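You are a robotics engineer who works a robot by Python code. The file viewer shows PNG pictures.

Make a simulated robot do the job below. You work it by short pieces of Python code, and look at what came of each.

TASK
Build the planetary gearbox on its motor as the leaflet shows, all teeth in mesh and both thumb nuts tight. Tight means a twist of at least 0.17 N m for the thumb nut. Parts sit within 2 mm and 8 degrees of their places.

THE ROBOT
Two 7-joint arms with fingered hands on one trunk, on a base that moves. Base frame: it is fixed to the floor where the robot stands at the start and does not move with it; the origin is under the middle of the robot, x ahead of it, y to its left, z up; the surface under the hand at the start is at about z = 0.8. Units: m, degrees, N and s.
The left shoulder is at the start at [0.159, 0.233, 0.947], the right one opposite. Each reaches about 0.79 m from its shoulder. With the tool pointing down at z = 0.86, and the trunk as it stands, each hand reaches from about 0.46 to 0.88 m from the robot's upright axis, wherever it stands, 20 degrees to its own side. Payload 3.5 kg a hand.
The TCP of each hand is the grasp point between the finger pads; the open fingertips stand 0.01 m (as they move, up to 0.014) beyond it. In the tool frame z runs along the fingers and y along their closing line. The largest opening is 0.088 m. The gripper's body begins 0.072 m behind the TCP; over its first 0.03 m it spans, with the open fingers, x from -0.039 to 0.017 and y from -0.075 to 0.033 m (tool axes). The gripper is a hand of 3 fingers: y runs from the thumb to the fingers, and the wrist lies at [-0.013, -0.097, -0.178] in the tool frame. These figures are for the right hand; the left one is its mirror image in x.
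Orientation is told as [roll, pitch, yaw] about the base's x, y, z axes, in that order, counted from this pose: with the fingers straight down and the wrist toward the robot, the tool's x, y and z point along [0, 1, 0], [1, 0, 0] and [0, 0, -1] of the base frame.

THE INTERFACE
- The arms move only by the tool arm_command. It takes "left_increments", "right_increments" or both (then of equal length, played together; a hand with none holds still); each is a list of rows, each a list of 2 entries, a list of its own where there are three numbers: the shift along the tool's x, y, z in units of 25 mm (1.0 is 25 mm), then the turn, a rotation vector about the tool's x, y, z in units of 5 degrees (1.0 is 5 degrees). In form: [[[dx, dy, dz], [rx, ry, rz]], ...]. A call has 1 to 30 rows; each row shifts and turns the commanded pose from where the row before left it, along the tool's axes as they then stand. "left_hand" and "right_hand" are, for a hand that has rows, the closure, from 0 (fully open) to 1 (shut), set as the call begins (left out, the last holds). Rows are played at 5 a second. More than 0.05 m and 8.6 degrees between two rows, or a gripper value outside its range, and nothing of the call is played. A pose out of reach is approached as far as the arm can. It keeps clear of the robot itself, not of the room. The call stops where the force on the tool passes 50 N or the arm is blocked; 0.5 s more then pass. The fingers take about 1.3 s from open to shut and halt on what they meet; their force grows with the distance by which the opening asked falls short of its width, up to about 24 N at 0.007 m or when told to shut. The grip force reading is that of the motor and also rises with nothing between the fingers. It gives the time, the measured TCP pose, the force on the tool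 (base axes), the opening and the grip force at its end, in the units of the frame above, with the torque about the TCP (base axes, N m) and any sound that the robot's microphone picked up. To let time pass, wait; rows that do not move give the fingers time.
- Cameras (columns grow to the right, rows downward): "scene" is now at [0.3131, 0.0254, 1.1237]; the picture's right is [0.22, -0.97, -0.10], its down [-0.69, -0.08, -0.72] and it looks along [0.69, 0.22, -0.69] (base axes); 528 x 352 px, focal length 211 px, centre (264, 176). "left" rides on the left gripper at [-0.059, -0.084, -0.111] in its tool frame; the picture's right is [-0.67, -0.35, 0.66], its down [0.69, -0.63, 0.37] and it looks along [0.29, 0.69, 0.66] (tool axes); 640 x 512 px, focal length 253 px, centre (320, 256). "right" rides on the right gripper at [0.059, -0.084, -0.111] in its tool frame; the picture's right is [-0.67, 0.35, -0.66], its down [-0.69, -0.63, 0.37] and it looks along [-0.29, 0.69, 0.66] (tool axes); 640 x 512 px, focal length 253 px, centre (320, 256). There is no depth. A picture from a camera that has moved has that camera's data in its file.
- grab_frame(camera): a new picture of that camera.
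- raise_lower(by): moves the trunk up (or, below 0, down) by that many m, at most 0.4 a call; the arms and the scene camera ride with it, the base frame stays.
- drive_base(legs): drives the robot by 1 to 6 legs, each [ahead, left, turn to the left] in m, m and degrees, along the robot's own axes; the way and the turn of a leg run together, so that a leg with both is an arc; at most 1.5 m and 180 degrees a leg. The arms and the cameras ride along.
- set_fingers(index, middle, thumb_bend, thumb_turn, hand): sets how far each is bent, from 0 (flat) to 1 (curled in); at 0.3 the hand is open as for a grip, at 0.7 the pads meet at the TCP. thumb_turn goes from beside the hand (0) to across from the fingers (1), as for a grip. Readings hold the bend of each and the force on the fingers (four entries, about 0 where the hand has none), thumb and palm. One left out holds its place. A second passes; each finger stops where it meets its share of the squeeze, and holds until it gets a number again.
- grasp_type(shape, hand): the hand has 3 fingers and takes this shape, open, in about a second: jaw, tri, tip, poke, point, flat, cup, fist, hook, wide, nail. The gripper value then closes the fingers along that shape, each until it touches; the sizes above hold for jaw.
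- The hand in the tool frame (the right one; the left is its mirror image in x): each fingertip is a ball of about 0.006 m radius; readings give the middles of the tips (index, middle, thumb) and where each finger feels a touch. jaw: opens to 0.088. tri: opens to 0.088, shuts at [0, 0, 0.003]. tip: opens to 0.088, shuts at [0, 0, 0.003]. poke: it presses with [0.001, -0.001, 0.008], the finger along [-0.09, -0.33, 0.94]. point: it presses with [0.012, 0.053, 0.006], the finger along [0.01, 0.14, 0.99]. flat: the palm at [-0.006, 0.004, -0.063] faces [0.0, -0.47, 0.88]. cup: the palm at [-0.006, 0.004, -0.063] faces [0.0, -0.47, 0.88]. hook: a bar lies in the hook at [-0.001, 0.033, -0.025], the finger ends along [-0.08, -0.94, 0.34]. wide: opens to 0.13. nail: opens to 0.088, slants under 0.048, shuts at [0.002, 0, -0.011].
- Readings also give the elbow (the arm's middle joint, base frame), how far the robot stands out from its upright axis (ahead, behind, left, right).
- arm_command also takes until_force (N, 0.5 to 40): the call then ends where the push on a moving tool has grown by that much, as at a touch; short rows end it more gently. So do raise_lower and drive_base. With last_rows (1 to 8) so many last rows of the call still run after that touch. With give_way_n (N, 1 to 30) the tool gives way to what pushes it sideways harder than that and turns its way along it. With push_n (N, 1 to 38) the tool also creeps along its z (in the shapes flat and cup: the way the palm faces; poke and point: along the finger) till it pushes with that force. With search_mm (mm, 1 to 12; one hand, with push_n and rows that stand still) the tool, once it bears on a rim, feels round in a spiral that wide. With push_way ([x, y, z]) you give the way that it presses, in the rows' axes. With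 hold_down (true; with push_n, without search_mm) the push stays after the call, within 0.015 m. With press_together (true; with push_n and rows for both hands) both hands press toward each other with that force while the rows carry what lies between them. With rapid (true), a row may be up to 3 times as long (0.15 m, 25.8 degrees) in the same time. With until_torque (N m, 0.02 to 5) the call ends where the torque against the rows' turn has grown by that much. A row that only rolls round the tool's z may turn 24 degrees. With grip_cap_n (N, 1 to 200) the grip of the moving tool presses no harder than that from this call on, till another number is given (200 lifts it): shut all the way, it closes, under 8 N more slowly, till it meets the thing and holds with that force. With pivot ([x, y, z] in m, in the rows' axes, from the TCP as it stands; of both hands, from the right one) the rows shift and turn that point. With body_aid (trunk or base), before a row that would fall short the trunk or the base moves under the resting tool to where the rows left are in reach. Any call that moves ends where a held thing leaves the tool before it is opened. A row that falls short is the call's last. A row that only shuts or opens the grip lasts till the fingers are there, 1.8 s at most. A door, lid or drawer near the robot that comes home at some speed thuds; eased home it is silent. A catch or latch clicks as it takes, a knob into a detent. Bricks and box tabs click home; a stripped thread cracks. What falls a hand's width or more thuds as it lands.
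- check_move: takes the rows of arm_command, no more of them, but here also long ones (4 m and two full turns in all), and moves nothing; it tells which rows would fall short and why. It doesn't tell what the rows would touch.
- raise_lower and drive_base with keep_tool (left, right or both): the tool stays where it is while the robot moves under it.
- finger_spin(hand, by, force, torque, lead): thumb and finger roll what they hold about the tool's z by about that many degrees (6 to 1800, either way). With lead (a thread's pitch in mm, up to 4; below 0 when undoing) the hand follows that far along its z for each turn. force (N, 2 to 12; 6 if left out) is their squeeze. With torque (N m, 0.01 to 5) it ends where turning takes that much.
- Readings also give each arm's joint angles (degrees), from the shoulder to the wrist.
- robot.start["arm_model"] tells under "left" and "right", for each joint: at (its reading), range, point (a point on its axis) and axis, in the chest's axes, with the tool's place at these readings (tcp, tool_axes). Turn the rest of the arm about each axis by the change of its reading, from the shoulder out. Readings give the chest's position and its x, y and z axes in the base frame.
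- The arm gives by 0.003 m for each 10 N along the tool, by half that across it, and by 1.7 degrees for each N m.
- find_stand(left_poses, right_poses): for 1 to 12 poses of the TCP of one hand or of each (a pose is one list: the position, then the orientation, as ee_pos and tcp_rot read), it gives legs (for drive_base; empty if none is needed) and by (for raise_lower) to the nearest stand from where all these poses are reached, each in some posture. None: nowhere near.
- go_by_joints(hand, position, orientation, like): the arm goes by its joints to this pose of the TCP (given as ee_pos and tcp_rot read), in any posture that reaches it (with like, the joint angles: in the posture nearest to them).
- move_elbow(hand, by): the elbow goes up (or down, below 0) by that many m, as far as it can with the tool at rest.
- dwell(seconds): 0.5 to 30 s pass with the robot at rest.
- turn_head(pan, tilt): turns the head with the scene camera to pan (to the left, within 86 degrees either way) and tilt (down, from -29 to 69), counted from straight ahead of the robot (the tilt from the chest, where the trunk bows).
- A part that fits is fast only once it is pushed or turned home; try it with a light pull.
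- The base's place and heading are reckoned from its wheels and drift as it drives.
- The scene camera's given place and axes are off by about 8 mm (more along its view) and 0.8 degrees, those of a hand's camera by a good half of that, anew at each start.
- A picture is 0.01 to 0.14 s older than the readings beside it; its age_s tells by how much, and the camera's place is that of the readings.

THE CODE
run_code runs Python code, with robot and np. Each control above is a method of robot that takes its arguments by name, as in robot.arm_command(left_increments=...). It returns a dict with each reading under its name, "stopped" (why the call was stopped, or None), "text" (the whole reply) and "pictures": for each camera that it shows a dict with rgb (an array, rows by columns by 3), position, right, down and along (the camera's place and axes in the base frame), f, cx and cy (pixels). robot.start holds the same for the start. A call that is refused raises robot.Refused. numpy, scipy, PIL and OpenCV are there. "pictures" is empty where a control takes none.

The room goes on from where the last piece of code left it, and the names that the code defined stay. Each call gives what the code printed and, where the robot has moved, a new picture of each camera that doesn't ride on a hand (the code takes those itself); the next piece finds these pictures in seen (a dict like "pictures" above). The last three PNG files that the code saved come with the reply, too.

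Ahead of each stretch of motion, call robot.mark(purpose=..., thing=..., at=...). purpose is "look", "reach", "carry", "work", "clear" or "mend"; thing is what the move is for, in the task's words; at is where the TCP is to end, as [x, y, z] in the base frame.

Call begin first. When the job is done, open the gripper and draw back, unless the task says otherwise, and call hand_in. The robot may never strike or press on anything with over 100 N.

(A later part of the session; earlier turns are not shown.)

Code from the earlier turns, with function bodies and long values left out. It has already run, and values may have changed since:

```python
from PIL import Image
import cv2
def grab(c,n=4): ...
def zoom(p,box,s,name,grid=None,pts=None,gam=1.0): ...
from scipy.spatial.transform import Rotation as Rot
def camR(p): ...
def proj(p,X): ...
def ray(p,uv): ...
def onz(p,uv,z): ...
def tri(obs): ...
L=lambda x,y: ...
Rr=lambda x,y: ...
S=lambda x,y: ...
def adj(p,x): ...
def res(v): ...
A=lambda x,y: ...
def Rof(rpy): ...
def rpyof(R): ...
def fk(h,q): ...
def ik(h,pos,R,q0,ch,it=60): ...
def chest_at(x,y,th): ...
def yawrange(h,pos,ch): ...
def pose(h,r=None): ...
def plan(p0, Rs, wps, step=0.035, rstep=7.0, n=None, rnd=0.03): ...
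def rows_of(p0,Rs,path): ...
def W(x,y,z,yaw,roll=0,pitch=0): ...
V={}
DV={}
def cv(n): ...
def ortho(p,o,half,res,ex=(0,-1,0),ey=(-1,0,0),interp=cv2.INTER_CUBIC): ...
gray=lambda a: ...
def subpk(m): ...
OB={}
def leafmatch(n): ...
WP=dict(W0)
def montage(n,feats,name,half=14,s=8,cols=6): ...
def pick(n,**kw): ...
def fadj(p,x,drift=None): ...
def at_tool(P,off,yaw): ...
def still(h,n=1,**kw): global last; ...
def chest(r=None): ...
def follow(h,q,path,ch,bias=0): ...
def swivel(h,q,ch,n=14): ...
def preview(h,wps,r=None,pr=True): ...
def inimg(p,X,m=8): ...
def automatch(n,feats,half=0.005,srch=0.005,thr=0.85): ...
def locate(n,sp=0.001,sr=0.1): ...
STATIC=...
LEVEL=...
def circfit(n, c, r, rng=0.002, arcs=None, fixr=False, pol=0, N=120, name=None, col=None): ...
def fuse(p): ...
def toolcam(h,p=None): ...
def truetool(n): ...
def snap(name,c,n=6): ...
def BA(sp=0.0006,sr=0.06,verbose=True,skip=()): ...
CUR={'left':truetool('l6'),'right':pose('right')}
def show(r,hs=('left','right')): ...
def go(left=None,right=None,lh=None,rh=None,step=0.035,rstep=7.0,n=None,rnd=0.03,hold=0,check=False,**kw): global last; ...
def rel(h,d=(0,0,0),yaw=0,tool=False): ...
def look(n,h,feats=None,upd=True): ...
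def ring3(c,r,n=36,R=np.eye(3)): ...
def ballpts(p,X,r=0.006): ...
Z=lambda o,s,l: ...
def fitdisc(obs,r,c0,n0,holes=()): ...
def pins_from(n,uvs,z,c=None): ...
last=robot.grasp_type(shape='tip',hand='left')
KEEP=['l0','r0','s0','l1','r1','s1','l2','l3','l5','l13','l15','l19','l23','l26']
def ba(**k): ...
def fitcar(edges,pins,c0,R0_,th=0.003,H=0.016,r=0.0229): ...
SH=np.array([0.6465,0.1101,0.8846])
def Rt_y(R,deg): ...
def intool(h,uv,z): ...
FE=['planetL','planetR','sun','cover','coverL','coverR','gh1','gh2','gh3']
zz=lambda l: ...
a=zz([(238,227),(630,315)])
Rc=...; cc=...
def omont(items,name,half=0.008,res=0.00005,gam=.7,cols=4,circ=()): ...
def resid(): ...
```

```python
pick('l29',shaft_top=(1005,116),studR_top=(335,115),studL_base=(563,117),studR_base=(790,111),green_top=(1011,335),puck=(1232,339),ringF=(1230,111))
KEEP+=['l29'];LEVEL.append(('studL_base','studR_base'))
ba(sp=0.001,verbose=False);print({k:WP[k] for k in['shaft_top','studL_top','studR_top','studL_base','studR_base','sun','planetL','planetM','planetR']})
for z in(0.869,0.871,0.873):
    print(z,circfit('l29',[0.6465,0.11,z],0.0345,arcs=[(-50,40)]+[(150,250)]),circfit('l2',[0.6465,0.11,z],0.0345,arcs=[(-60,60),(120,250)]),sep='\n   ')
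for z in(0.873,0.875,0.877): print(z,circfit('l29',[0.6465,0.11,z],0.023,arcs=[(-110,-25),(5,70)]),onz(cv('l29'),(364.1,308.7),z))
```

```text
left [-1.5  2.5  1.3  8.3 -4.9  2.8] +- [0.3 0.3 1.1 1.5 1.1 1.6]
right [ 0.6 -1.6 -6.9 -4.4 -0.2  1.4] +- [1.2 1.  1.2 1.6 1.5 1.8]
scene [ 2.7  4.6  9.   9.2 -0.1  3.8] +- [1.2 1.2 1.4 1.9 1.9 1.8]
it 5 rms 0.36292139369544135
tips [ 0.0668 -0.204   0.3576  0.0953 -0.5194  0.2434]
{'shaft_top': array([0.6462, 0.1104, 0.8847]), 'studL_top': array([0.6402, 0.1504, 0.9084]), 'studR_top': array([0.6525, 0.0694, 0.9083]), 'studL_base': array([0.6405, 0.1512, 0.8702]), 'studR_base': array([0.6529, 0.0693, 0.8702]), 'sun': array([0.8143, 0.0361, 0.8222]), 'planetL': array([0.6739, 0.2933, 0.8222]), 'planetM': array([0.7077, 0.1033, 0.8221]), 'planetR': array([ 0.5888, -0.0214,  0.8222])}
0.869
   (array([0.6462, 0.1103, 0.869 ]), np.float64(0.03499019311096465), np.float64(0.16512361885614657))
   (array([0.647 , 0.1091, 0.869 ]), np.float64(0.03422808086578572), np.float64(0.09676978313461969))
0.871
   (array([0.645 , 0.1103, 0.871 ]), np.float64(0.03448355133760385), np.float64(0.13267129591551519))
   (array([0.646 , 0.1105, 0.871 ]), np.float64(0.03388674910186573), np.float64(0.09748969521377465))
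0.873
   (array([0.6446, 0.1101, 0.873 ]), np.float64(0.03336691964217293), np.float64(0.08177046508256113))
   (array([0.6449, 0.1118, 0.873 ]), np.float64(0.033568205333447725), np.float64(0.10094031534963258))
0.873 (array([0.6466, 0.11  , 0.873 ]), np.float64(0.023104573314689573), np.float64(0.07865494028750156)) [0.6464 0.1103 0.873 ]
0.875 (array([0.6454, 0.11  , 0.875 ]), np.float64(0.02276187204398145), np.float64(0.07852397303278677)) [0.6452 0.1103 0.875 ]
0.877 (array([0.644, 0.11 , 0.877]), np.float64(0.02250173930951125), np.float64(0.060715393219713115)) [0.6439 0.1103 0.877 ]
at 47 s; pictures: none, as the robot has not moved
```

```python
CUR['left']=truetool('l29');CUR['right']=pose('right')
SUN=WP['sun'].copy()
lw=[W(0.655,0.117,0.925,-15),W(0.76,0.06,0.91,-5),W(SUN[0],SUN[1],0.853,0)]
rw=[W(0.62,-0.20,1.08,10)]
go(left=lw,right=rw,check=True)
robot.mark(purpose='reach',thing='sun gear',at=[SUN[0],SUN[1],0.821])
go(left=lw,right=rw,lh=0.55,hold=1)
look('l30','left',feats=['sun','gh1','gh2','gh3','cover','coverL','coverR','nutR'])
omont([('l30',SUN)],'a.png',half=0.014,res=0.00004,circ=(0.003,0.0105))
```

```text
[0.655 0.117 0.925] [  0.   0. -15.] q [129.  54. -70. 111. 110. -97.  96.] elbow [0.489 0.429 1.065]
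[0.76 0.06 0.91] [ 0.  0. -5.] q [129.  34. -74.  79. 102. -96.  92.] elbow [0.527 0.331 1.047]
[0.8143 0.0361 0.853 ] [0. 0. 0.] q [125.  22. -76.  59.  94. -89.  87.] elbow [0.537 0.274 1.009]
[ 0.62 -0.2   1.08] [ 0.  0. 10.] q [ 163.  102.  -87.  111. -116.  120. -180.] elbow [ 0.392 -0.419  1.087]
joint margin right -7.839881575469832
right hand would fall short: row 8, 9, 10 (row 8: joint 1, 7 at its end (1 is at the shoulder); short by 0.007 m and 0.0 degrees; another posture of the arm reaches the last pose; with body_aid the robot looks for a place from which the rows are in reach)
left fingertips at the last pose, as now bent (base frame): [[0.836, 0.037, 0.849], [0.811, 0.044, 0.892], [0.791, 0.037, 0.85]]
right fingertips at the last pose, as now bent (base frame): [[0.666, -0.186, 1.078], [0.669, -0.2, 1.077], [0.569, -0.208, 1.079]]
joint margin right -7.839881575469832
t 49.4 stopped: None
left [0.7928, 0.0471, 0.878] [-0.1, -0.1, -1.9] F [0.4, 0.2, 0.6] M [0.04, 0.01, -0.02] w 0.0367 grip 0.0 [0.0, 0.0, 0.0, 0.0, 0.1, 0.0] tips [[-0.0007, 0.0246, 0.0038], [0.0069, -0.0033, -0.0384], [-0.0001, -0.0257, 0.0031]] elbow z 1.026
right [0.6216, -0.1649, 1.0905] [0.0, -0.1, 9.5] F [0.3, -0.1, 0.1] M [0.0, 0.0, 0.0] w 0.0876 grip 0.0 [0.0, 0.0, 0.1, 0.1, 0.1, 0.0] tips [[0.0046, 0.0489, 0.0025], [-0.0094, 0.0495, 0.0027], [0.0002, -0.0502, 0.0008]] elbow z 1.1118
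   right hand out of reach, approached as far as the arm can : row 8 (row 8: joint 1, 7 at its end (1 is at the shoulder); short by 0.008 m and 0.0 degrees)
 CUR from reading left
 CUR from reading right
l30 n 32 dpos(base,mm) [ 0.83 -1.21  0.  ] drot deg [-0.08  0.04  0.13] sd [0.18 0.16 0.09] rms 0.45
l30 28 ['gh1', 'gh2', 'gh3', 'nutR'] 
 true [0.7934 0.0464 0.8774] [-0.08 -0.04 -1.92] minus CUR mm [ 0.59 -0.75 -0.64] [ 0.02  0.06 -0.02]
at 49 s; pictures: scene, l30.png, a.png
```

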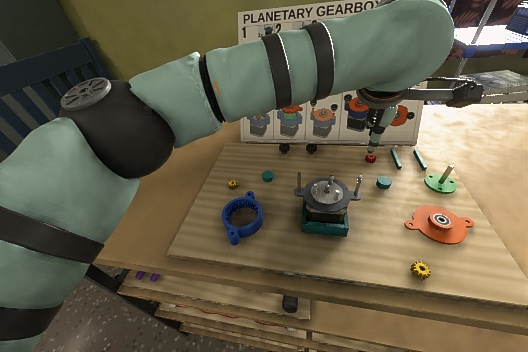

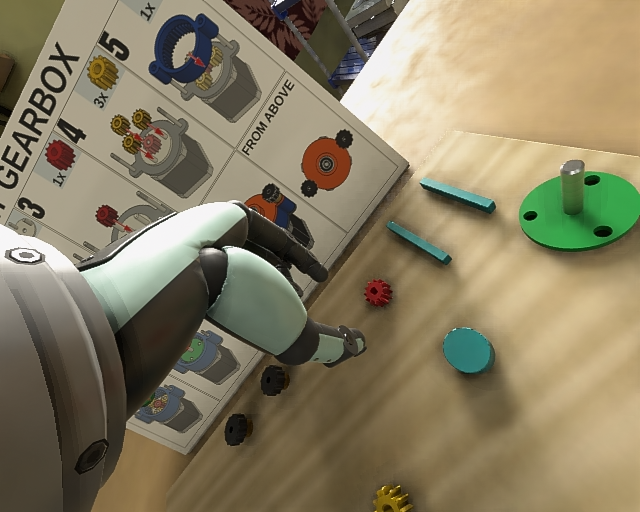

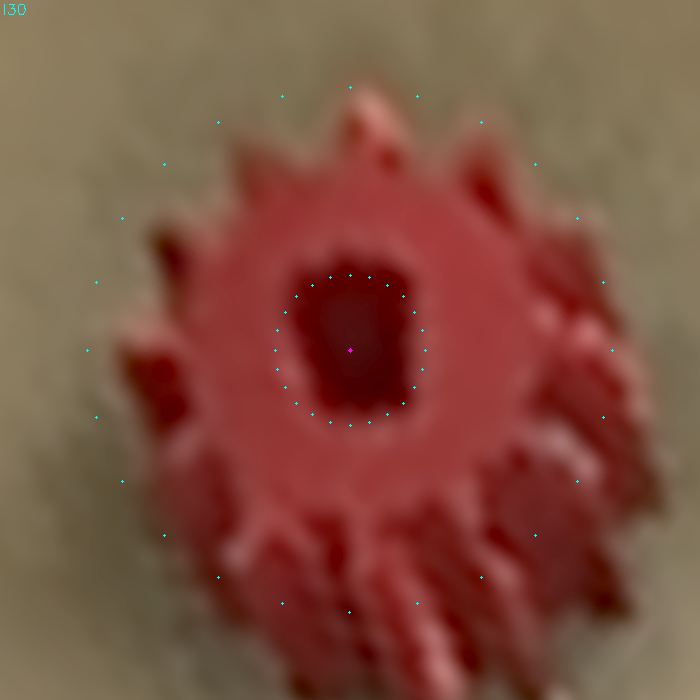

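```python
go(left=[W(SUN[0],SUN[1],0.841,15)],hold=2)
look('l31','left',feats=['gh1','gh2','gh3','nutR','nutL','planetM'])
omont([('l31',SUN)],'a.png',half=0.014,res=0.00004,circ=(0.003,0.0105))
```

```text
t 50.9 stopped: None
left [0.8131, 0.0362, 0.8417] [0.2, 0.0, 14.9] F [0.4, -0.2, -0.4] M [-0.01, 0.03, -0.04] w 0.0367 grip 0.1 [0.0, 0.0, 0.1, 0.0, 0.0, 0.0] tips [[-0.0007, 0.0246, 0.0038], [0.0069, -0.0033, -0.0384], [-0.0001, -0.0257, 0.0031]] elbow z 1.0121
   left_mean force : [0.28, 0.05, 0.19]
   right_mean force : [0.2, 0.05, -0.01]
l31 n 19 dpos(base,mm) [ 1.11 -1.46 -0.33] drot deg [-0.01  0.04  0.02] sd [0.18 0.25 0.11] rms 0.94
l31 16 ['gh1', 'nutR', 'nutL'] 
 true [0.8141 0.0348 0.8403] [ 0.37 -0.07 14.92] minus CUR mm [-0.25 -1.25 -0.65] [ 0.37 -0.07 -0.08]
at 51 s; pictures: scene, l31.png, a.png
```

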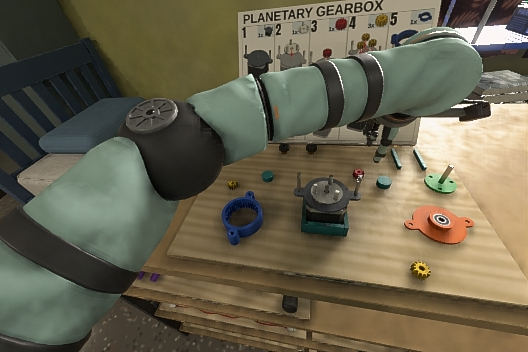

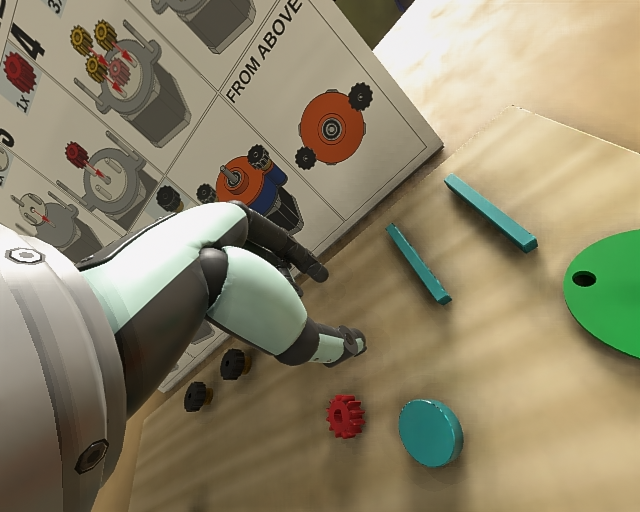

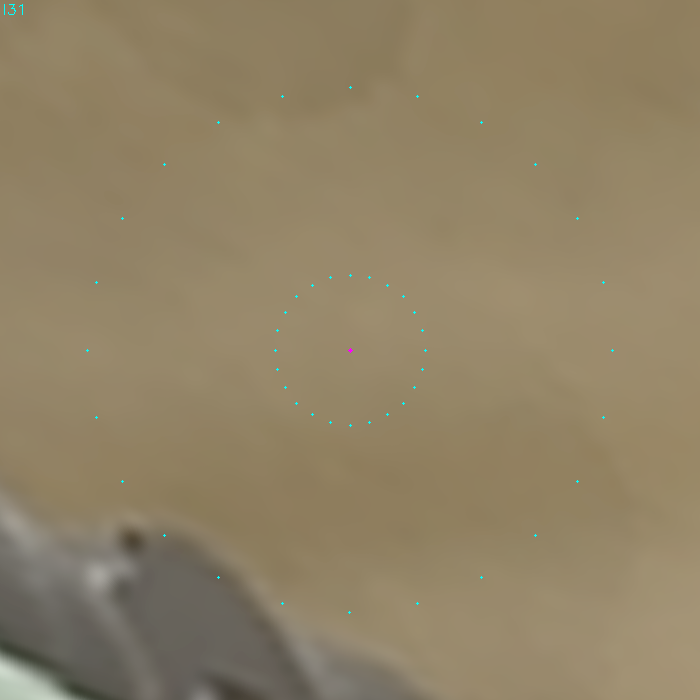

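```python
print(last['text']);print(V['l30']['rd']['chest position'],V['l30']['rd']['trunk travel left (down, up)'],V['l30']['rd']['left_joint angles'])
STATIC=[f for f in STATIC if f!='sun']
snap('l32','left');DV['l32']=DV['l31']+np.r_[camR(V['l31']).T@(V['l31']['position']-V['l32']['position']),0,0,0]
zoom(V['l32'],(310,380,480,480),7,'b.png',10,gam=.7)
S2=onz(cv('l32'),(338.5,416),0.8222);print(S2,np.linalg.norm(S2-SUN))
omont([('l32',S2)],'a.png',half=0.014,res=0.00004,circ=(0.003,0.0105))
```

```text
time_s: 50.9
left_ee_pos: [0.8131, 0.0362, 0.8417]
left_tcp_rot: [0.2, 0.0, 14.9]
left_ft_force: [0.4, -0.2, -0.4]
left_mean force: [0.28, 0.05, 0.19]
left_moment: [-0.01, 0.03, -0.04]
left_width: 0.0367
left_finger_force: 0.1
left_shape: tip
left_bend: [0.52, 0.93, 0.53, 1.0]
left_finger forces: [0.0, 0.0, 0.1, 0.0, 0.0, 0.0]
left_fingertips: [[-0.0007, 0.0246, 0.0038], [0.0069, -0.0033, -0.0384], [-0.0001, -0.0257, 0.0031]]
left_joint angles: [126.7, 17.6, -80.4, 55.0, 96.1, -96.8, 104.6]
left_elbow: [0.5352, 0.2471, 1.0121]
right_ee_pos: [0.6203, -0.1649, 1.0897]
right_tcp_rot: [0.0, -0.1, 9.5]
right_ft_force: [0.2, 0.5, 0.3]
right_mean force: [0.2, 0.05, -0.01]
right_moment: [0.03, -0.03, 0.03]
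right_width: 0.0876
right_finger_force: 0.1
right_shape: jaw
right_bend: [0.3, 0.3, 0.3, 0.97]
right_finger forces: [0.0, 0.0, 0.1, 0.0, 0.0, 0.1]
right_fingertips: [[0.0046, 0.0489, 0.0025], [-0.0094, 0.0495, 0.0027], [0.0002, -0.0502, 0.0008]]
right_joint angles: [169.5, 95.4, -94.0, 109.7, -113.6, 116.7, -172.9]
right_elbow: [0.4004, -0.4015, 1.113]
left joints allow a turn about the tool's z of: [90.0, -10.0]
trunk travel left (down, up): [-0.051, 0.403]
robot x, y, heading: [0.1104, 0.0456, 6.8]
stands out: [0.74, 0.255, 0.302, 0.549]
chest position: [0.2099, 0.0567, 0.9494]
chest axes: [[0.9028, 0.1081, -0.4163], [-0.1182, 0.993, 0.0016], [0.4136, 0.0477, 0.9092]]
head pan, tilt: [13.7, 19.9]
stops so far: 1
[0.21, 0.057, 0.9493] [-0.051, 0.403] [126.4, 28.0, -75.4, 69.1, 97.0, -92.3, 90.4]
[0.761  0.058  0.8222] 0.05769754193211474
at 51 s; pictures: l32.png, b.png, a.png
```

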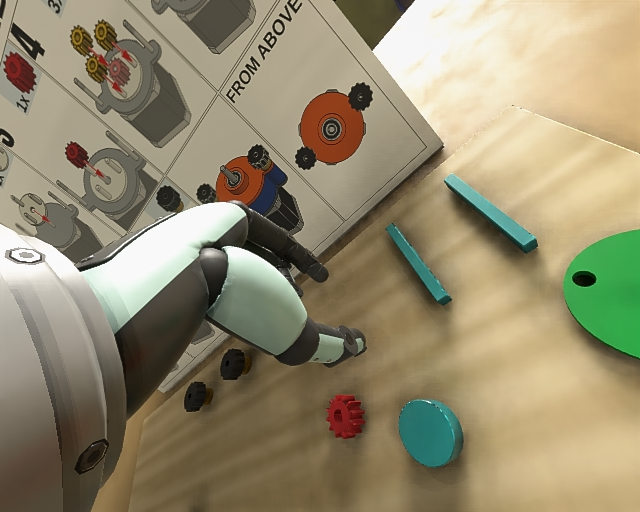

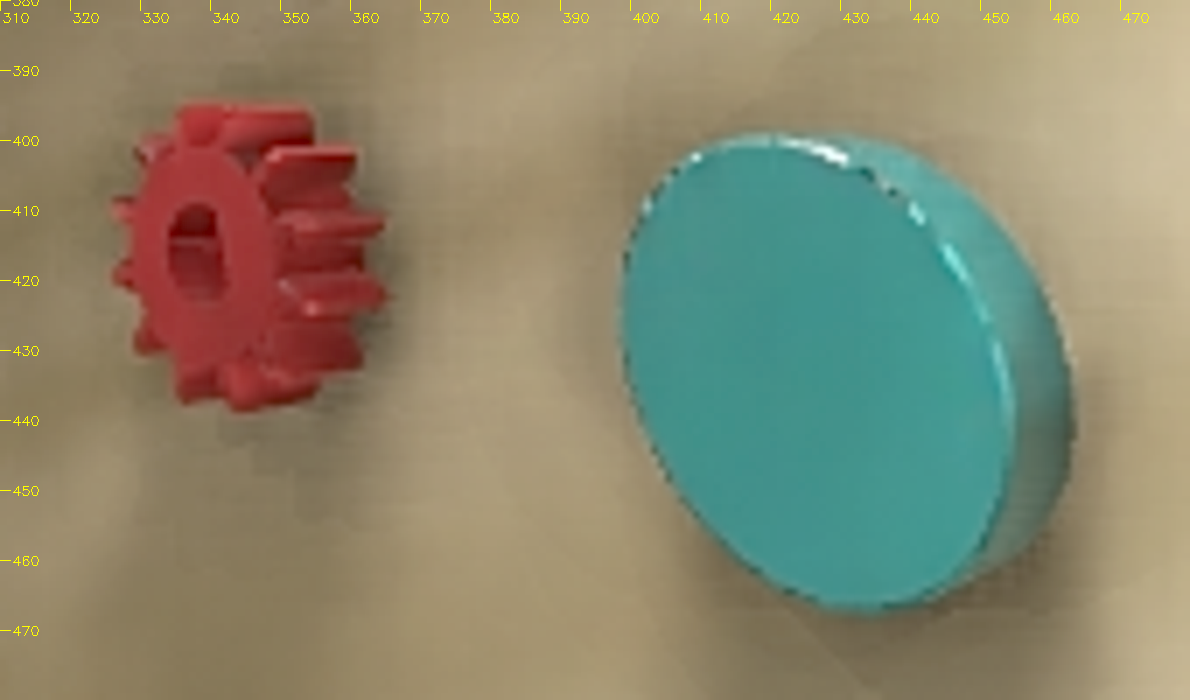

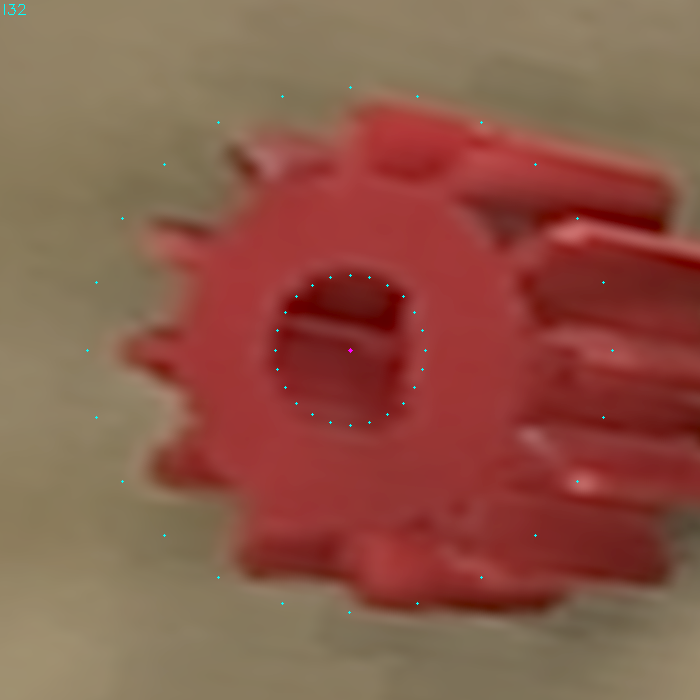

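```python
ZB=0.8122;SUN=onz(cv('l32'),(338.4,416),0.8222)
CUR['left']=truetool('l31')
tg=at_tool([SUN[0],SUN[1],ZB+0.007],[-0.0003,-0.0005,0.0034],14.5)
robot.mark(purpose='reach',thing='sun gear',at=list(tg[0]))
go(left=[(tg[0]+[0,0,0.02],tg[1]),tg],step=0.02,rnd=0.008,hold=2)
look('l33','left',feats=['gh1','gh2','gh3','nutR','nutL','planetM'])
omont([('l33',SUN)],'a.png',half=0.014,res=0.00004,circ=(0.003,0.0105))
pt,Rt=CUR['left'];print(Rt.T@(SUN-pt))
```

```text
t 52.9 stopped: None
left [0.7592, 0.06, 0.8215] [-0.3, -0.1, 14.3] F [-1.0, -0.2, 1.8] M [-0.01, 0.04, 0.0] w 0.0392 grip 0.1 [0.0, 0.0, 0.1, 0.1, 1.7, 0.0] tips [[0.0, 0.0264, 0.0032], [0.0069, -0.0033, -0.0384], [-0.0002, -0.0263, 0.0029]] elbow z 1.0183
   left_mean force : [0.16, 0.25, 1.28]
   left_touch : [None, None, [-0.003, -0.0299, 0.0092]]
   right_mean force : [0.06, -0.12, 0.14]
l33 n 26 dpos(base,mm) [ 1.43 -1.04  0.05] drot deg [ 0.09 -0.01  0.02] sd [0.21 0.25 0.17] rms 0.67
l33 25 ['gh1'] 
 true [0.7605 0.0594 0.8215] [-0.27 -0.01 14.3 ] minus CUR mm [-0.91  0.86 -1.14] [-0.27 -0.01 -0.2 ]
[-0.0014  0.0002 -0.0007]
at 53 s; pictures: scene, l33.png, a.png
```

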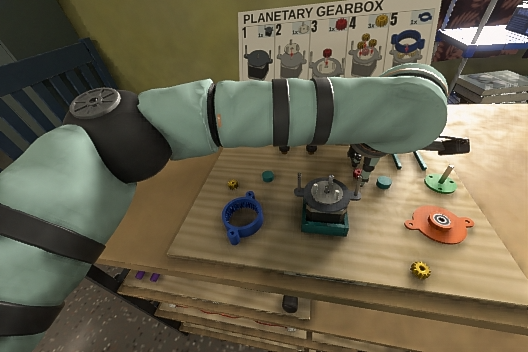

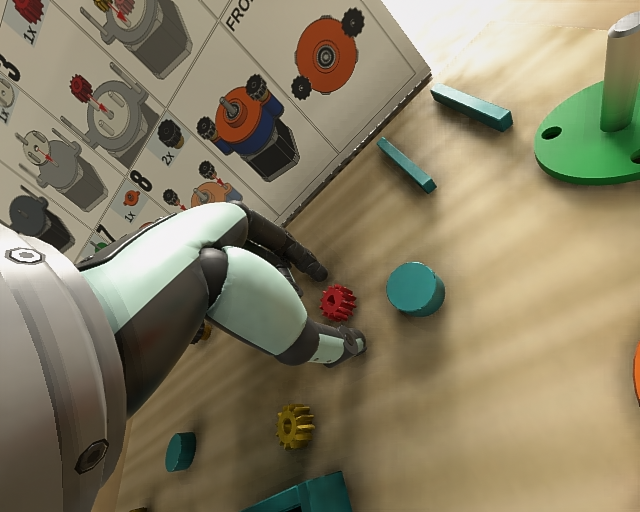

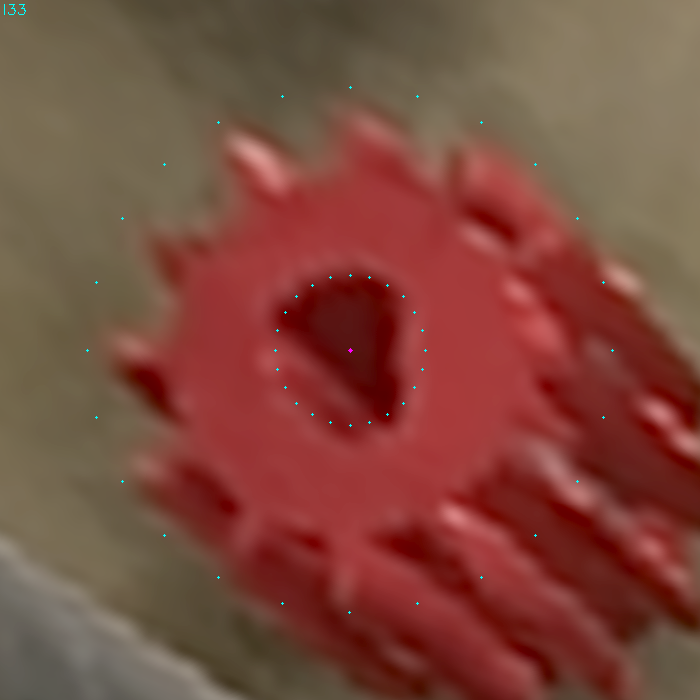

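```python
go(left=[rel('left',(-0.0012,0.0002,-0.0009),tool=True)],n=1,hold=1)
still('left',1,left_hand=1.0,grip_cap_n=6)
FE=['gh1','planetM']
look('l34','left',feats=FE)
omont([('l34',SUN)],'a.png',half=0.02,res=0.00005,circ=(0.003,0.0105))
```

```text
t 53.4 stopped: None
left [0.7608, 0.0584, 0.8217] [-0.3, -0.1, 14.3] F [-0.1, 0.7, 0.5] M [0.04, -0.03, 0.03] w 0.0401 grip 0.1 [0.0, 0.0, 0.0, 0.0, 0.0, 0.0] tips [[0.0, 0.0264, 0.0032], [0.0069, -0.0033, -0.0384], [-0.0002, -0.0263, 0.0029]] elbow z 1.0182
t 55.1 stopped: None
left [0.7607, 0.0582, 0.8221] [-0.3, -0.1, 14.3] F [0.0, 0.7, 0.4] M [0.02, 0.0, 0.0] w 0.0133 grip 6.0 [7.2, 0.0, 0.1, 0.0, 6.7, 0.0] tips [[-0.0002, 0.0134, 0.0042], [0.0072, -0.0032, -0.0439], [0.0001, -0.0153, 0.0024]] elbow z 1.0182
   left_mean force : [0.01, -0.13, 0.42]
   left_touch : [[-0.0003, 0.0102, 0.0032], None, [0.0009, -0.0106, 0.0033]]
   right_mean force : [0.03, 0.15, 0.15]
l34 n 26 dpos(base,mm) [ 0.56 -0.91 -0.16] drot deg [-0.01  0.03  0.01] sd [0.2  0.25 0.15] rms 0.65
l34 25 ['gh1'] 
 true [0.7609 0.0579 0.8218] [-0.25  0.   14.29] minus CUR mm [-0.03 -0.38 -0.61] [ 0.03  0.01 -0.01]
at 55 s; pictures: scene, l34.png, a.png
```

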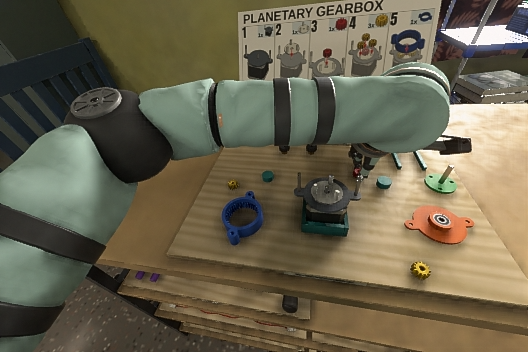

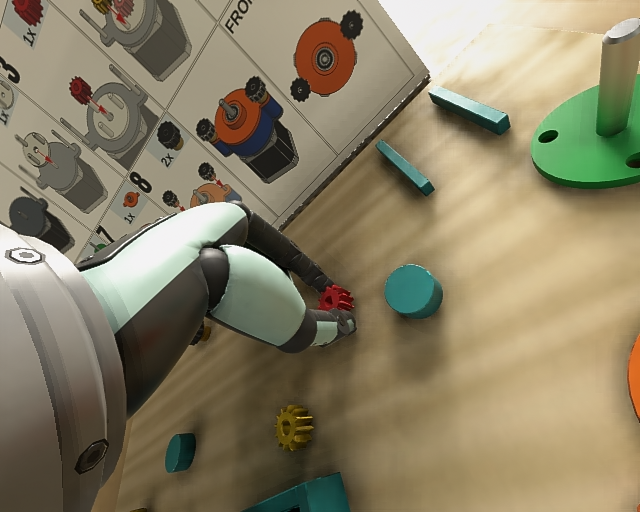

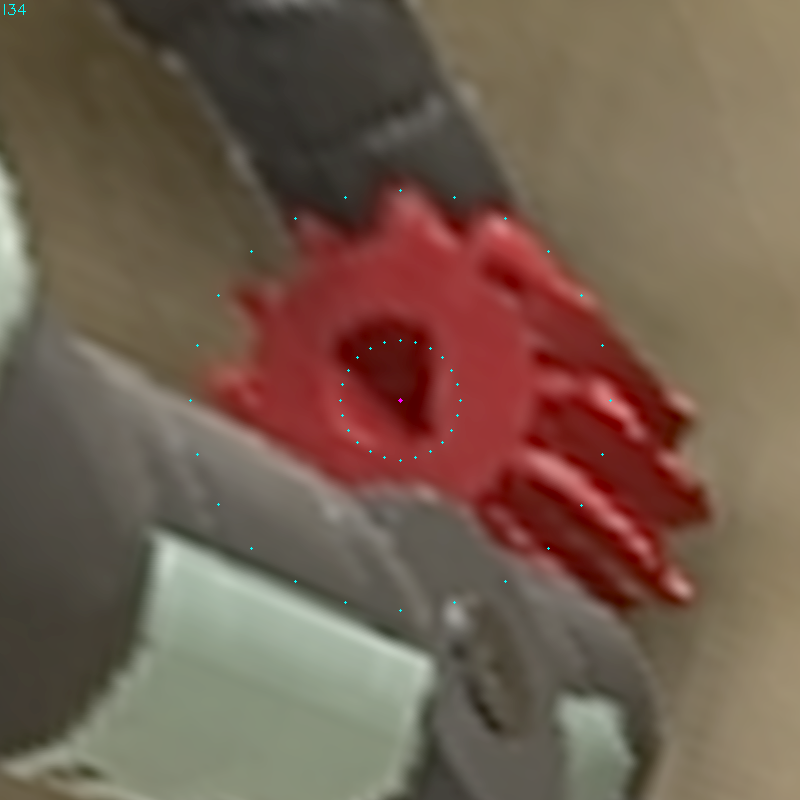

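```python
def toolview(n):
    p=V[n];q=toolcam(p['cam'],p);return q
def tmont(items,name,half=0.014,res=0.00005,gam=.7,circ=(0.003,0.0105)):
    # top view in the tool frame: up = tool +y, left = tool +x
    T=[]
    for n,X in items:
        a=np.ascontiguousarray((255*(ortho(toolview(n),X,half,res,ex=(-1,0,0),ey=(0,-1,0))/255.)**gam).astype(np.uint8));c=int(round(half/res))
        cv2.circle(a,(c,c),2,(255,0,255),-1);cv2.putText(a,n,(2,14),0,0.5,(0,255,255),1)
        for r in circ:
            for t in np.arange(0,360,15): cv2.circle(a,(int(c-r/res*np.sin(np.radians(t))),int(c-r/res*np.cos(np.radians(t)))),1,(0,255,255),-1)
        T.append(a)
    Image.fromarray(np.hstack(T)).save(name)
pt,Rt=CUR['left'];g_t=Rt.T@(SUN+[0.0011,0.0005,0]-pt);print(g_t)
SH=np.array([0.6464,0.1101,0.8847])
tg=at_tool(SH+[0,0,0.010+0.006],g_t,24.5)
robot.mark(purpose='carry',thing='sun gear',at=list(tg[0]-[0,0,0.017]))
go(left=[rel('left',(-0.002,0.002,0.04)),W(0.725,0.088,0.922,20),(tg[0]+[0,0,0.014],tg[1]),tg],step=0.03,rnd=0.012,hold=2)
FM=['planetL','planetR','cover','coverL','coverR','gh1','gh2','gh3','ringF','nutR','nutL']
look('l35','left',feats=FM)
tmont([('l34',g_t),('l35',g_t)],'a.png')
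pt,Rt=CUR['left'];print(pt+Rt@g_t-SH)
zoom(V['l35'],(290,250,410,370),8,'b.png',10,gam=.7,pts=proj(cv('l35'),[SH,WP['studR_top'],WP['studR_base']]))
```

```text
[ 0.0004  0.0013 -0.0004]
t 58.3 stopped: None
left [0.6456, 0.1101, 0.9026] [0.2, 0.2, 24.7] F [0.3, 0.5, -0.1] M [0.0, -0.01, -0.03] w 0.0114 grip 6.1 [7.2, 0.0, 0.0, 0.1, 6.7, 0.0] tips [[-0.0002, 0.0134, 0.0042], [0.0073, -0.001, -0.0495], [0.0001, -0.0153, 0.0024]] elbow z 1.1164
   left_mean force : [0.08, 0.03, -0.14]
   left_touch : [[-0.0005, 0.0102, 0.0042], None, [0.0001, -0.0104, 0.002]]
   right_mean force : [0.12, 0.15, 0.32]
l35 n 49 dpos(base,mm) [ 0.53 -2.01  0.1 ] drot deg [ 0.13 -0.01 -0.03] sd [0.31 0.22 0.15] rms 0.34
l35 44 ['coverL', 'gh1', 'ringF', 'nutR', 'nutL'] 
 true [0.6458 0.1077 0.9024] [ 0.25  0.33 24.79] minus CUR mm [ 0.44 -1.5   2.1 ] [0.25 0.33 0.29]
[ 0.0004 -0.0015  0.0181]
at 58 s; pictures: scene, l35.png, a.png, b.png
```

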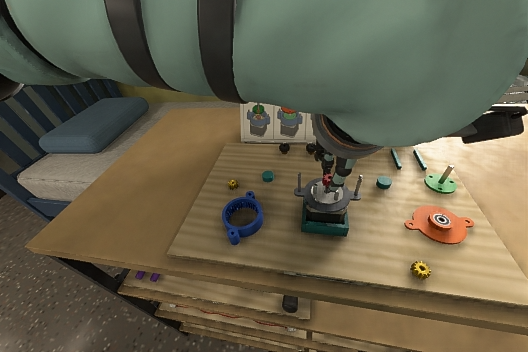

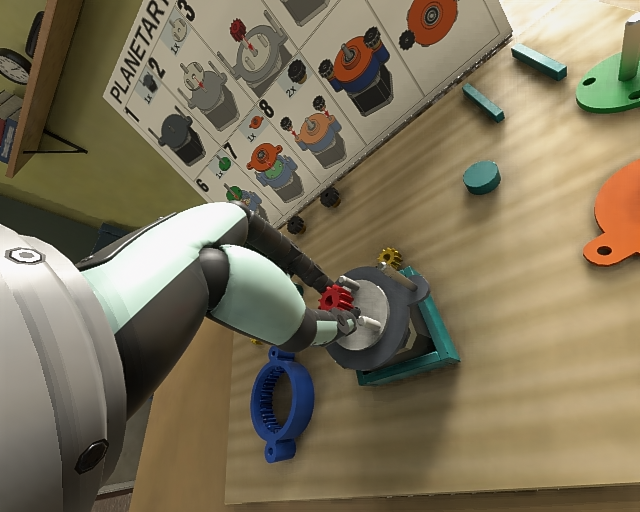

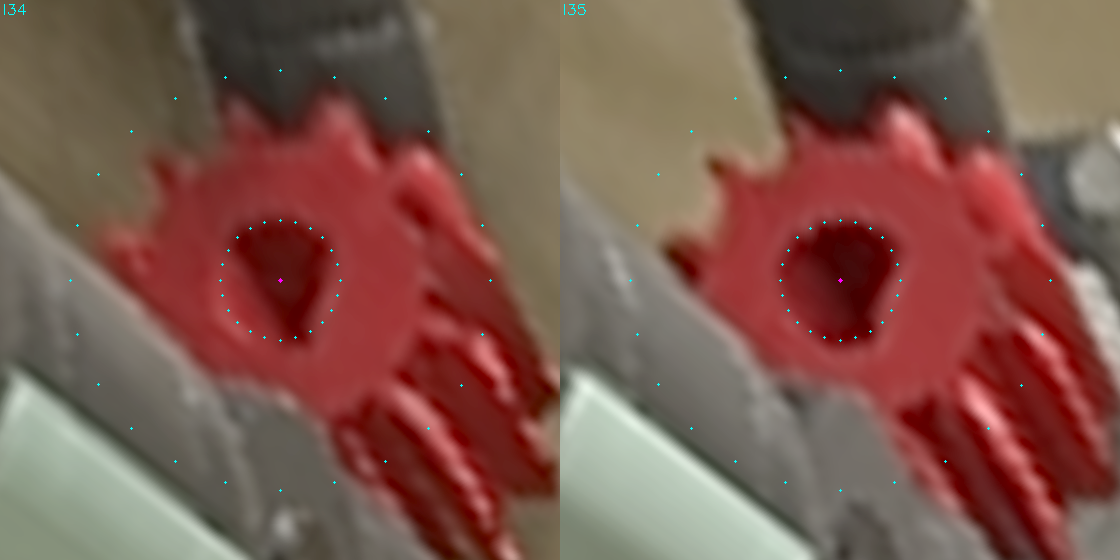

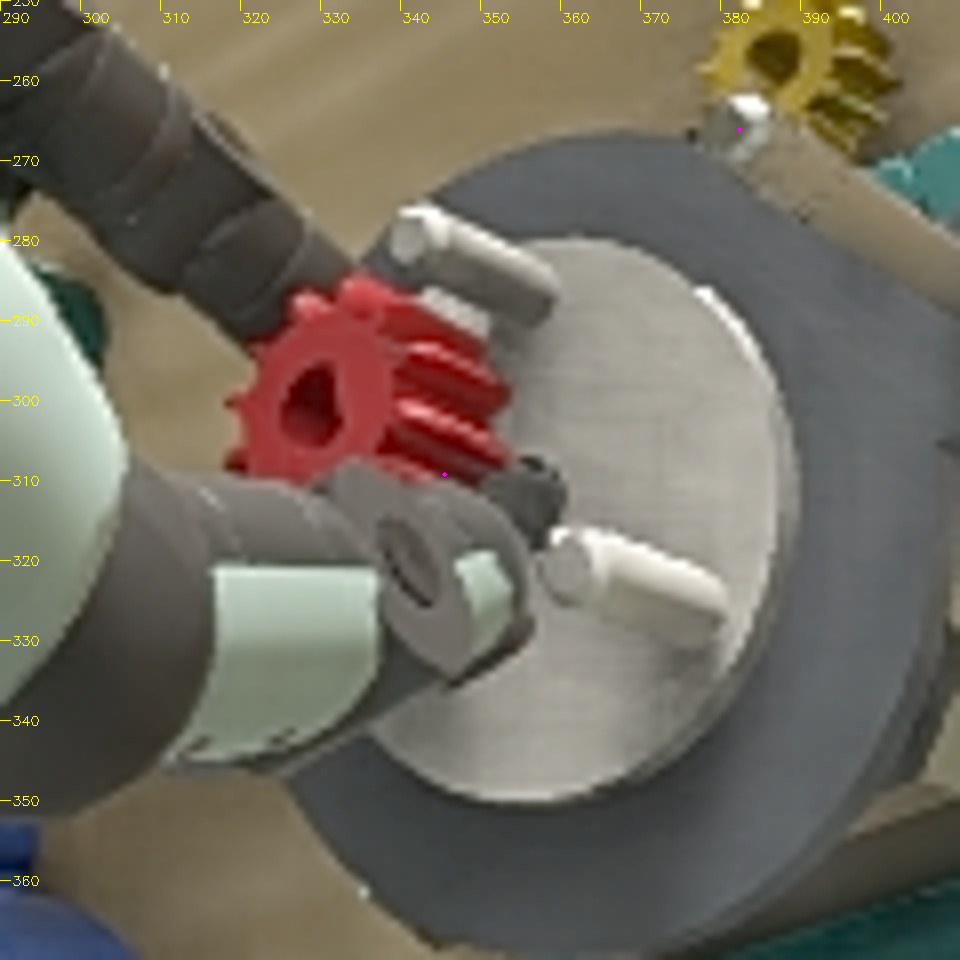

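```python
def gearov(p,top,ph,name,R=np.eye(3),s=16,half=24,extra=None):
    # R: gear axes (z up); ph: angle of a tooth
    uv=proj(p,top+R@[0,0,-0.004]);x0,y0=int(uv[0])-half,int(uv[1])-half
    a=np.array(Image.fromarray(p['rgb']).crop((x0,y0,x0+2*half,y0+2*half)).resize((2*half*s,)*2,Image.BICUBIC));a=np.ascontiguousarray((255*(a/255.)**0.7).astype(np.uint8))
    P=lambda X:tuple(((proj(p,top+R@np.array(X))-[x0,y0])*s).round().astype(int))
    for k in range(12):
        t=np.radians(ph+30*k);u=np.array([np.cos(t),np.sin(t),0])
        cv2.line(a,P(u*0.0105+[0,0,-0.0013]),P(u*0.0105+[0,0,-0.0087]),(0,255,255),1);cv2.line(a,P(u*0.007),P(u*0.0105+[0,0,-0.0013]),(0,255,0),1)
    for X in ring3([0,0,0],0.0032,24): cv2.circle(a,P(X),1,(255,255,255),-1)
    if name: Image.fromarray(a).save(name)
    return a
Rflip=np.array([[0,1,0],[1,0,0],[0,0,-1.]]).T
im=[gearov(cv('l33'),SUN,-0.5,None,s=13),gearov(toolview('l35'),g_t,-15,None,R=Rflip,s=13)]
Image.fromarray(np.hstack(im)).save('a.png')
print(circfit('l35',[0.6464,0.1101,0.8732],0.0231,arcs=[(150,200),(-60,-20)],fixr=True),circfit('l35',[0.6464,0.1101,0.8702],0.0231,arcs=[(-130,-80)],fixr=True))
zz=lambda l:Z((290,250),8,l)
for q in zz([(410,238),(565,570)]):
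    X=onz(cv('l35'),q,0.8892);print(X,np.linalg.norm((X-SH)[:2]),np.degrees(np.arctan2(*(X-SH)[1::-1])))
omont([('l35',[SH[0],SH[1],0.8732])],'b.png',half=0.036,res=0.00008,circ=(0.0033,0.0231))
```

```text
(array([0.6464, 0.1102, 0.8732]), 0.0231, np.float64(0.07262399582854892)) (array([0.6493, 0.1107, 0.8702]), 0.0231, np.float64(0.3483938289607115))
[0.6648 0.1082 0.8892] 0.01851765293256228 -6.040637759255731
[0.635  0.0974 0.8892] 0.017102310518434447 -131.84084814096474
at 58 s; pictures: a.png, b.png
```

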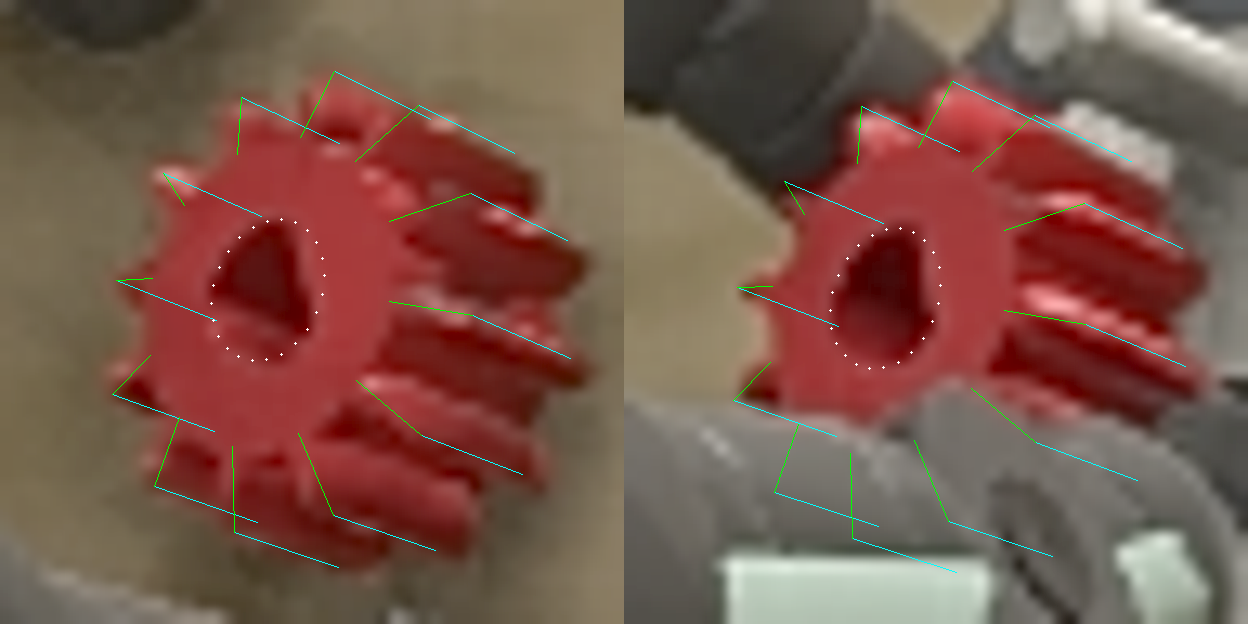

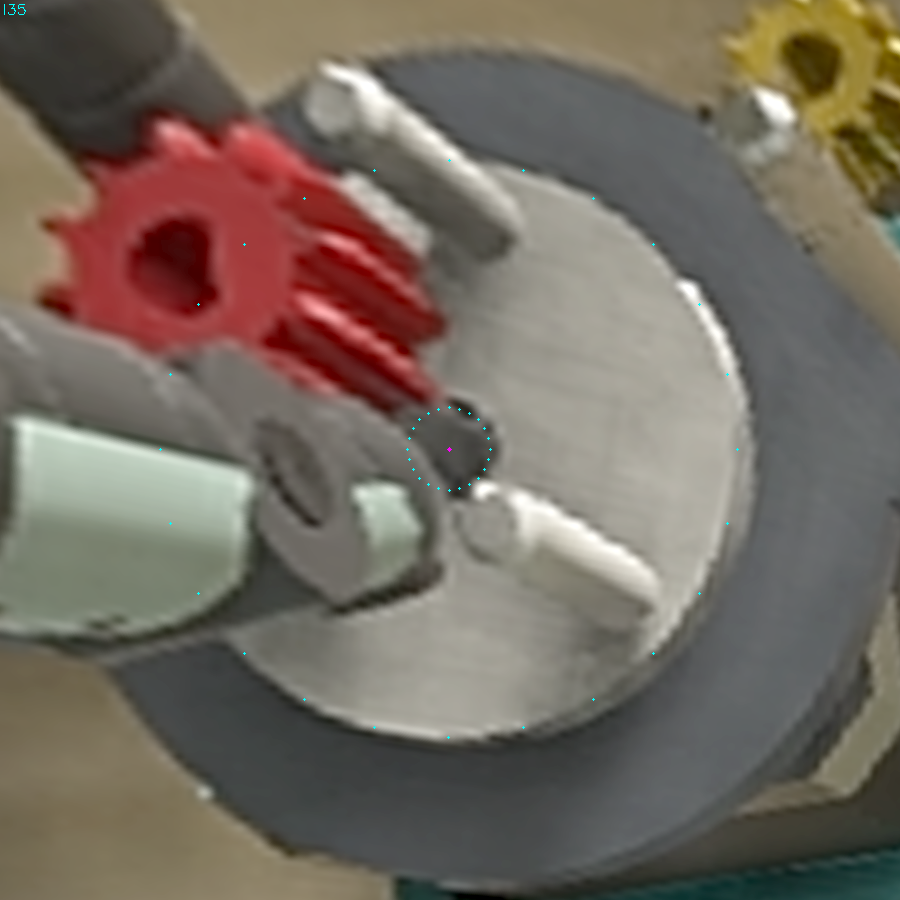

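```python
def aim(h,pt_t,target,yaw=None):
    R=Rof([0,0,rpyof(CUR[h][1])[2] if yaw is None else yaw]);return (np.array(target)-R@pt_t,R)
def off(h,pt_t,target):
    pt,Rt=CUR[h];print('offset mm',((pt+Rt@pt_t-target)*1000).round(2))
go(left=[aim('left',g_t,SH+[0,0,0.012],24.5)],n=2,hold=2)
look('l36','left',feats=FM);off('left',g_t,SH)
print(circfit('l36',[0.6464,0.1101,0.8732],0.0231,arcs=[(150,200),(-60,-20)],fixr=True))
```

```text
t 59.2 stopped: None
left [0.6441, 0.1113, 0.8949] [-0.3, -0.1, 24.3] F [0.2, 2.0, 0.0] M [0.02, -0.01, 0.02] w 0.0111 grip 5.5 [7.9, 0.1, 0.1, 0.1, 6.7, 0.1] tips [[-0.0002, 0.0134, 0.0042], [0.0073, -0.001, -0.0495], [-0.0005, -0.0139, 0.0024]] elbow z 1.1167
   left_mean force : [0.58, 0.42, 0.4]
   left_touch : [[0.0004, 0.0106, 0.004], None, [0.0006, -0.0102, 0.0031]]
   right_mean force : [-0.19, 0.03, -0.09]
l36 n 48 dpos(base,mm) [ 0.94 -1.33  1.11] drot deg [0.01 0.07 0.13] sd [0.28 0.32 0.21] rms 0.39
l36 44 ['coverL', 'gh1', 'nutR', 'nutL'] 
 true [0.645  0.1094 0.8956] [-0.23 -0.12 24.28] minus CUR mm [-0.39  0.18 -0.69] [-0.23 -0.12 -0.22]
offset mm [-0.39  0.18 11.31]
(array([0.6462, 0.1097, 0.8732]), 0.0231, np.float64(0.10277921380287894))
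at 59 s; pictures: scene, l36.png
```

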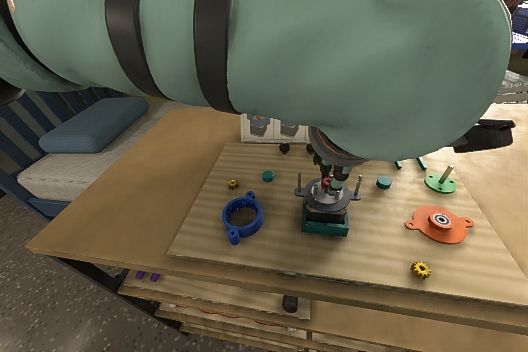

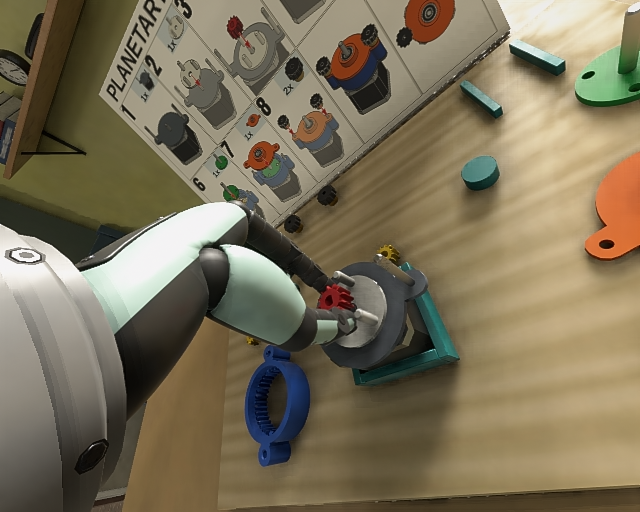

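```python
go(left=[rel('left',(0.0003,-0.0003,-0.001)),rel('left',(0.0003,-0.0003,-0.008))],n=6,rnd=0.0005,until_force=3.0)
look('l37','left',feats=FM);off('left',g_t,SH)
tmont([('l36',g_t),('l37',g_t)],'a.png');zoom(V['l37'],(290,250,410,370),8,'b.png',10,gam=.7)
```

```text
t 60.8 stopped: None
left [0.645, 0.1117, 0.8869] [-0.3, -0.1, 24.3] F [-1.4, 1.2, 0.7] M [0.03, 0.03, -0.03] w 0.0104 grip 6.1 [6.7, 0.0, 0.1, 0.0, 7.9, 0.1] tips [[-0.0004, 0.0116, 0.0039], [0.0073, -0.001, -0.0495], [-0.0015, -0.0147, 0.0033]] elbow z 1.11
   left_touch : [[-0.0002, 0.0087, 0.004], None, [-0.0011, -0.0106, 0.0025]]
l37 n 45 dpos(base,mm) [ 0.61 -1.7   0.2 ] drot deg [0.   0.04 0.03] sd [0.25 0.24 0.15] rms 0.36
l37 40 ['coverL', 'gh1', 'ringF', 'nutR', 'nutL'] 
 true [0.6459 0.1098 0.887 ] [-0.22 -0.13 24.26] minus CUR mm [ 0.6   0.75 -0.58] [ 0.02 -0.01 -0.02]
offset mm [0.51 0.63 2.73]
at 61 s; pictures: scene, l37.png, a.png, b.png
```

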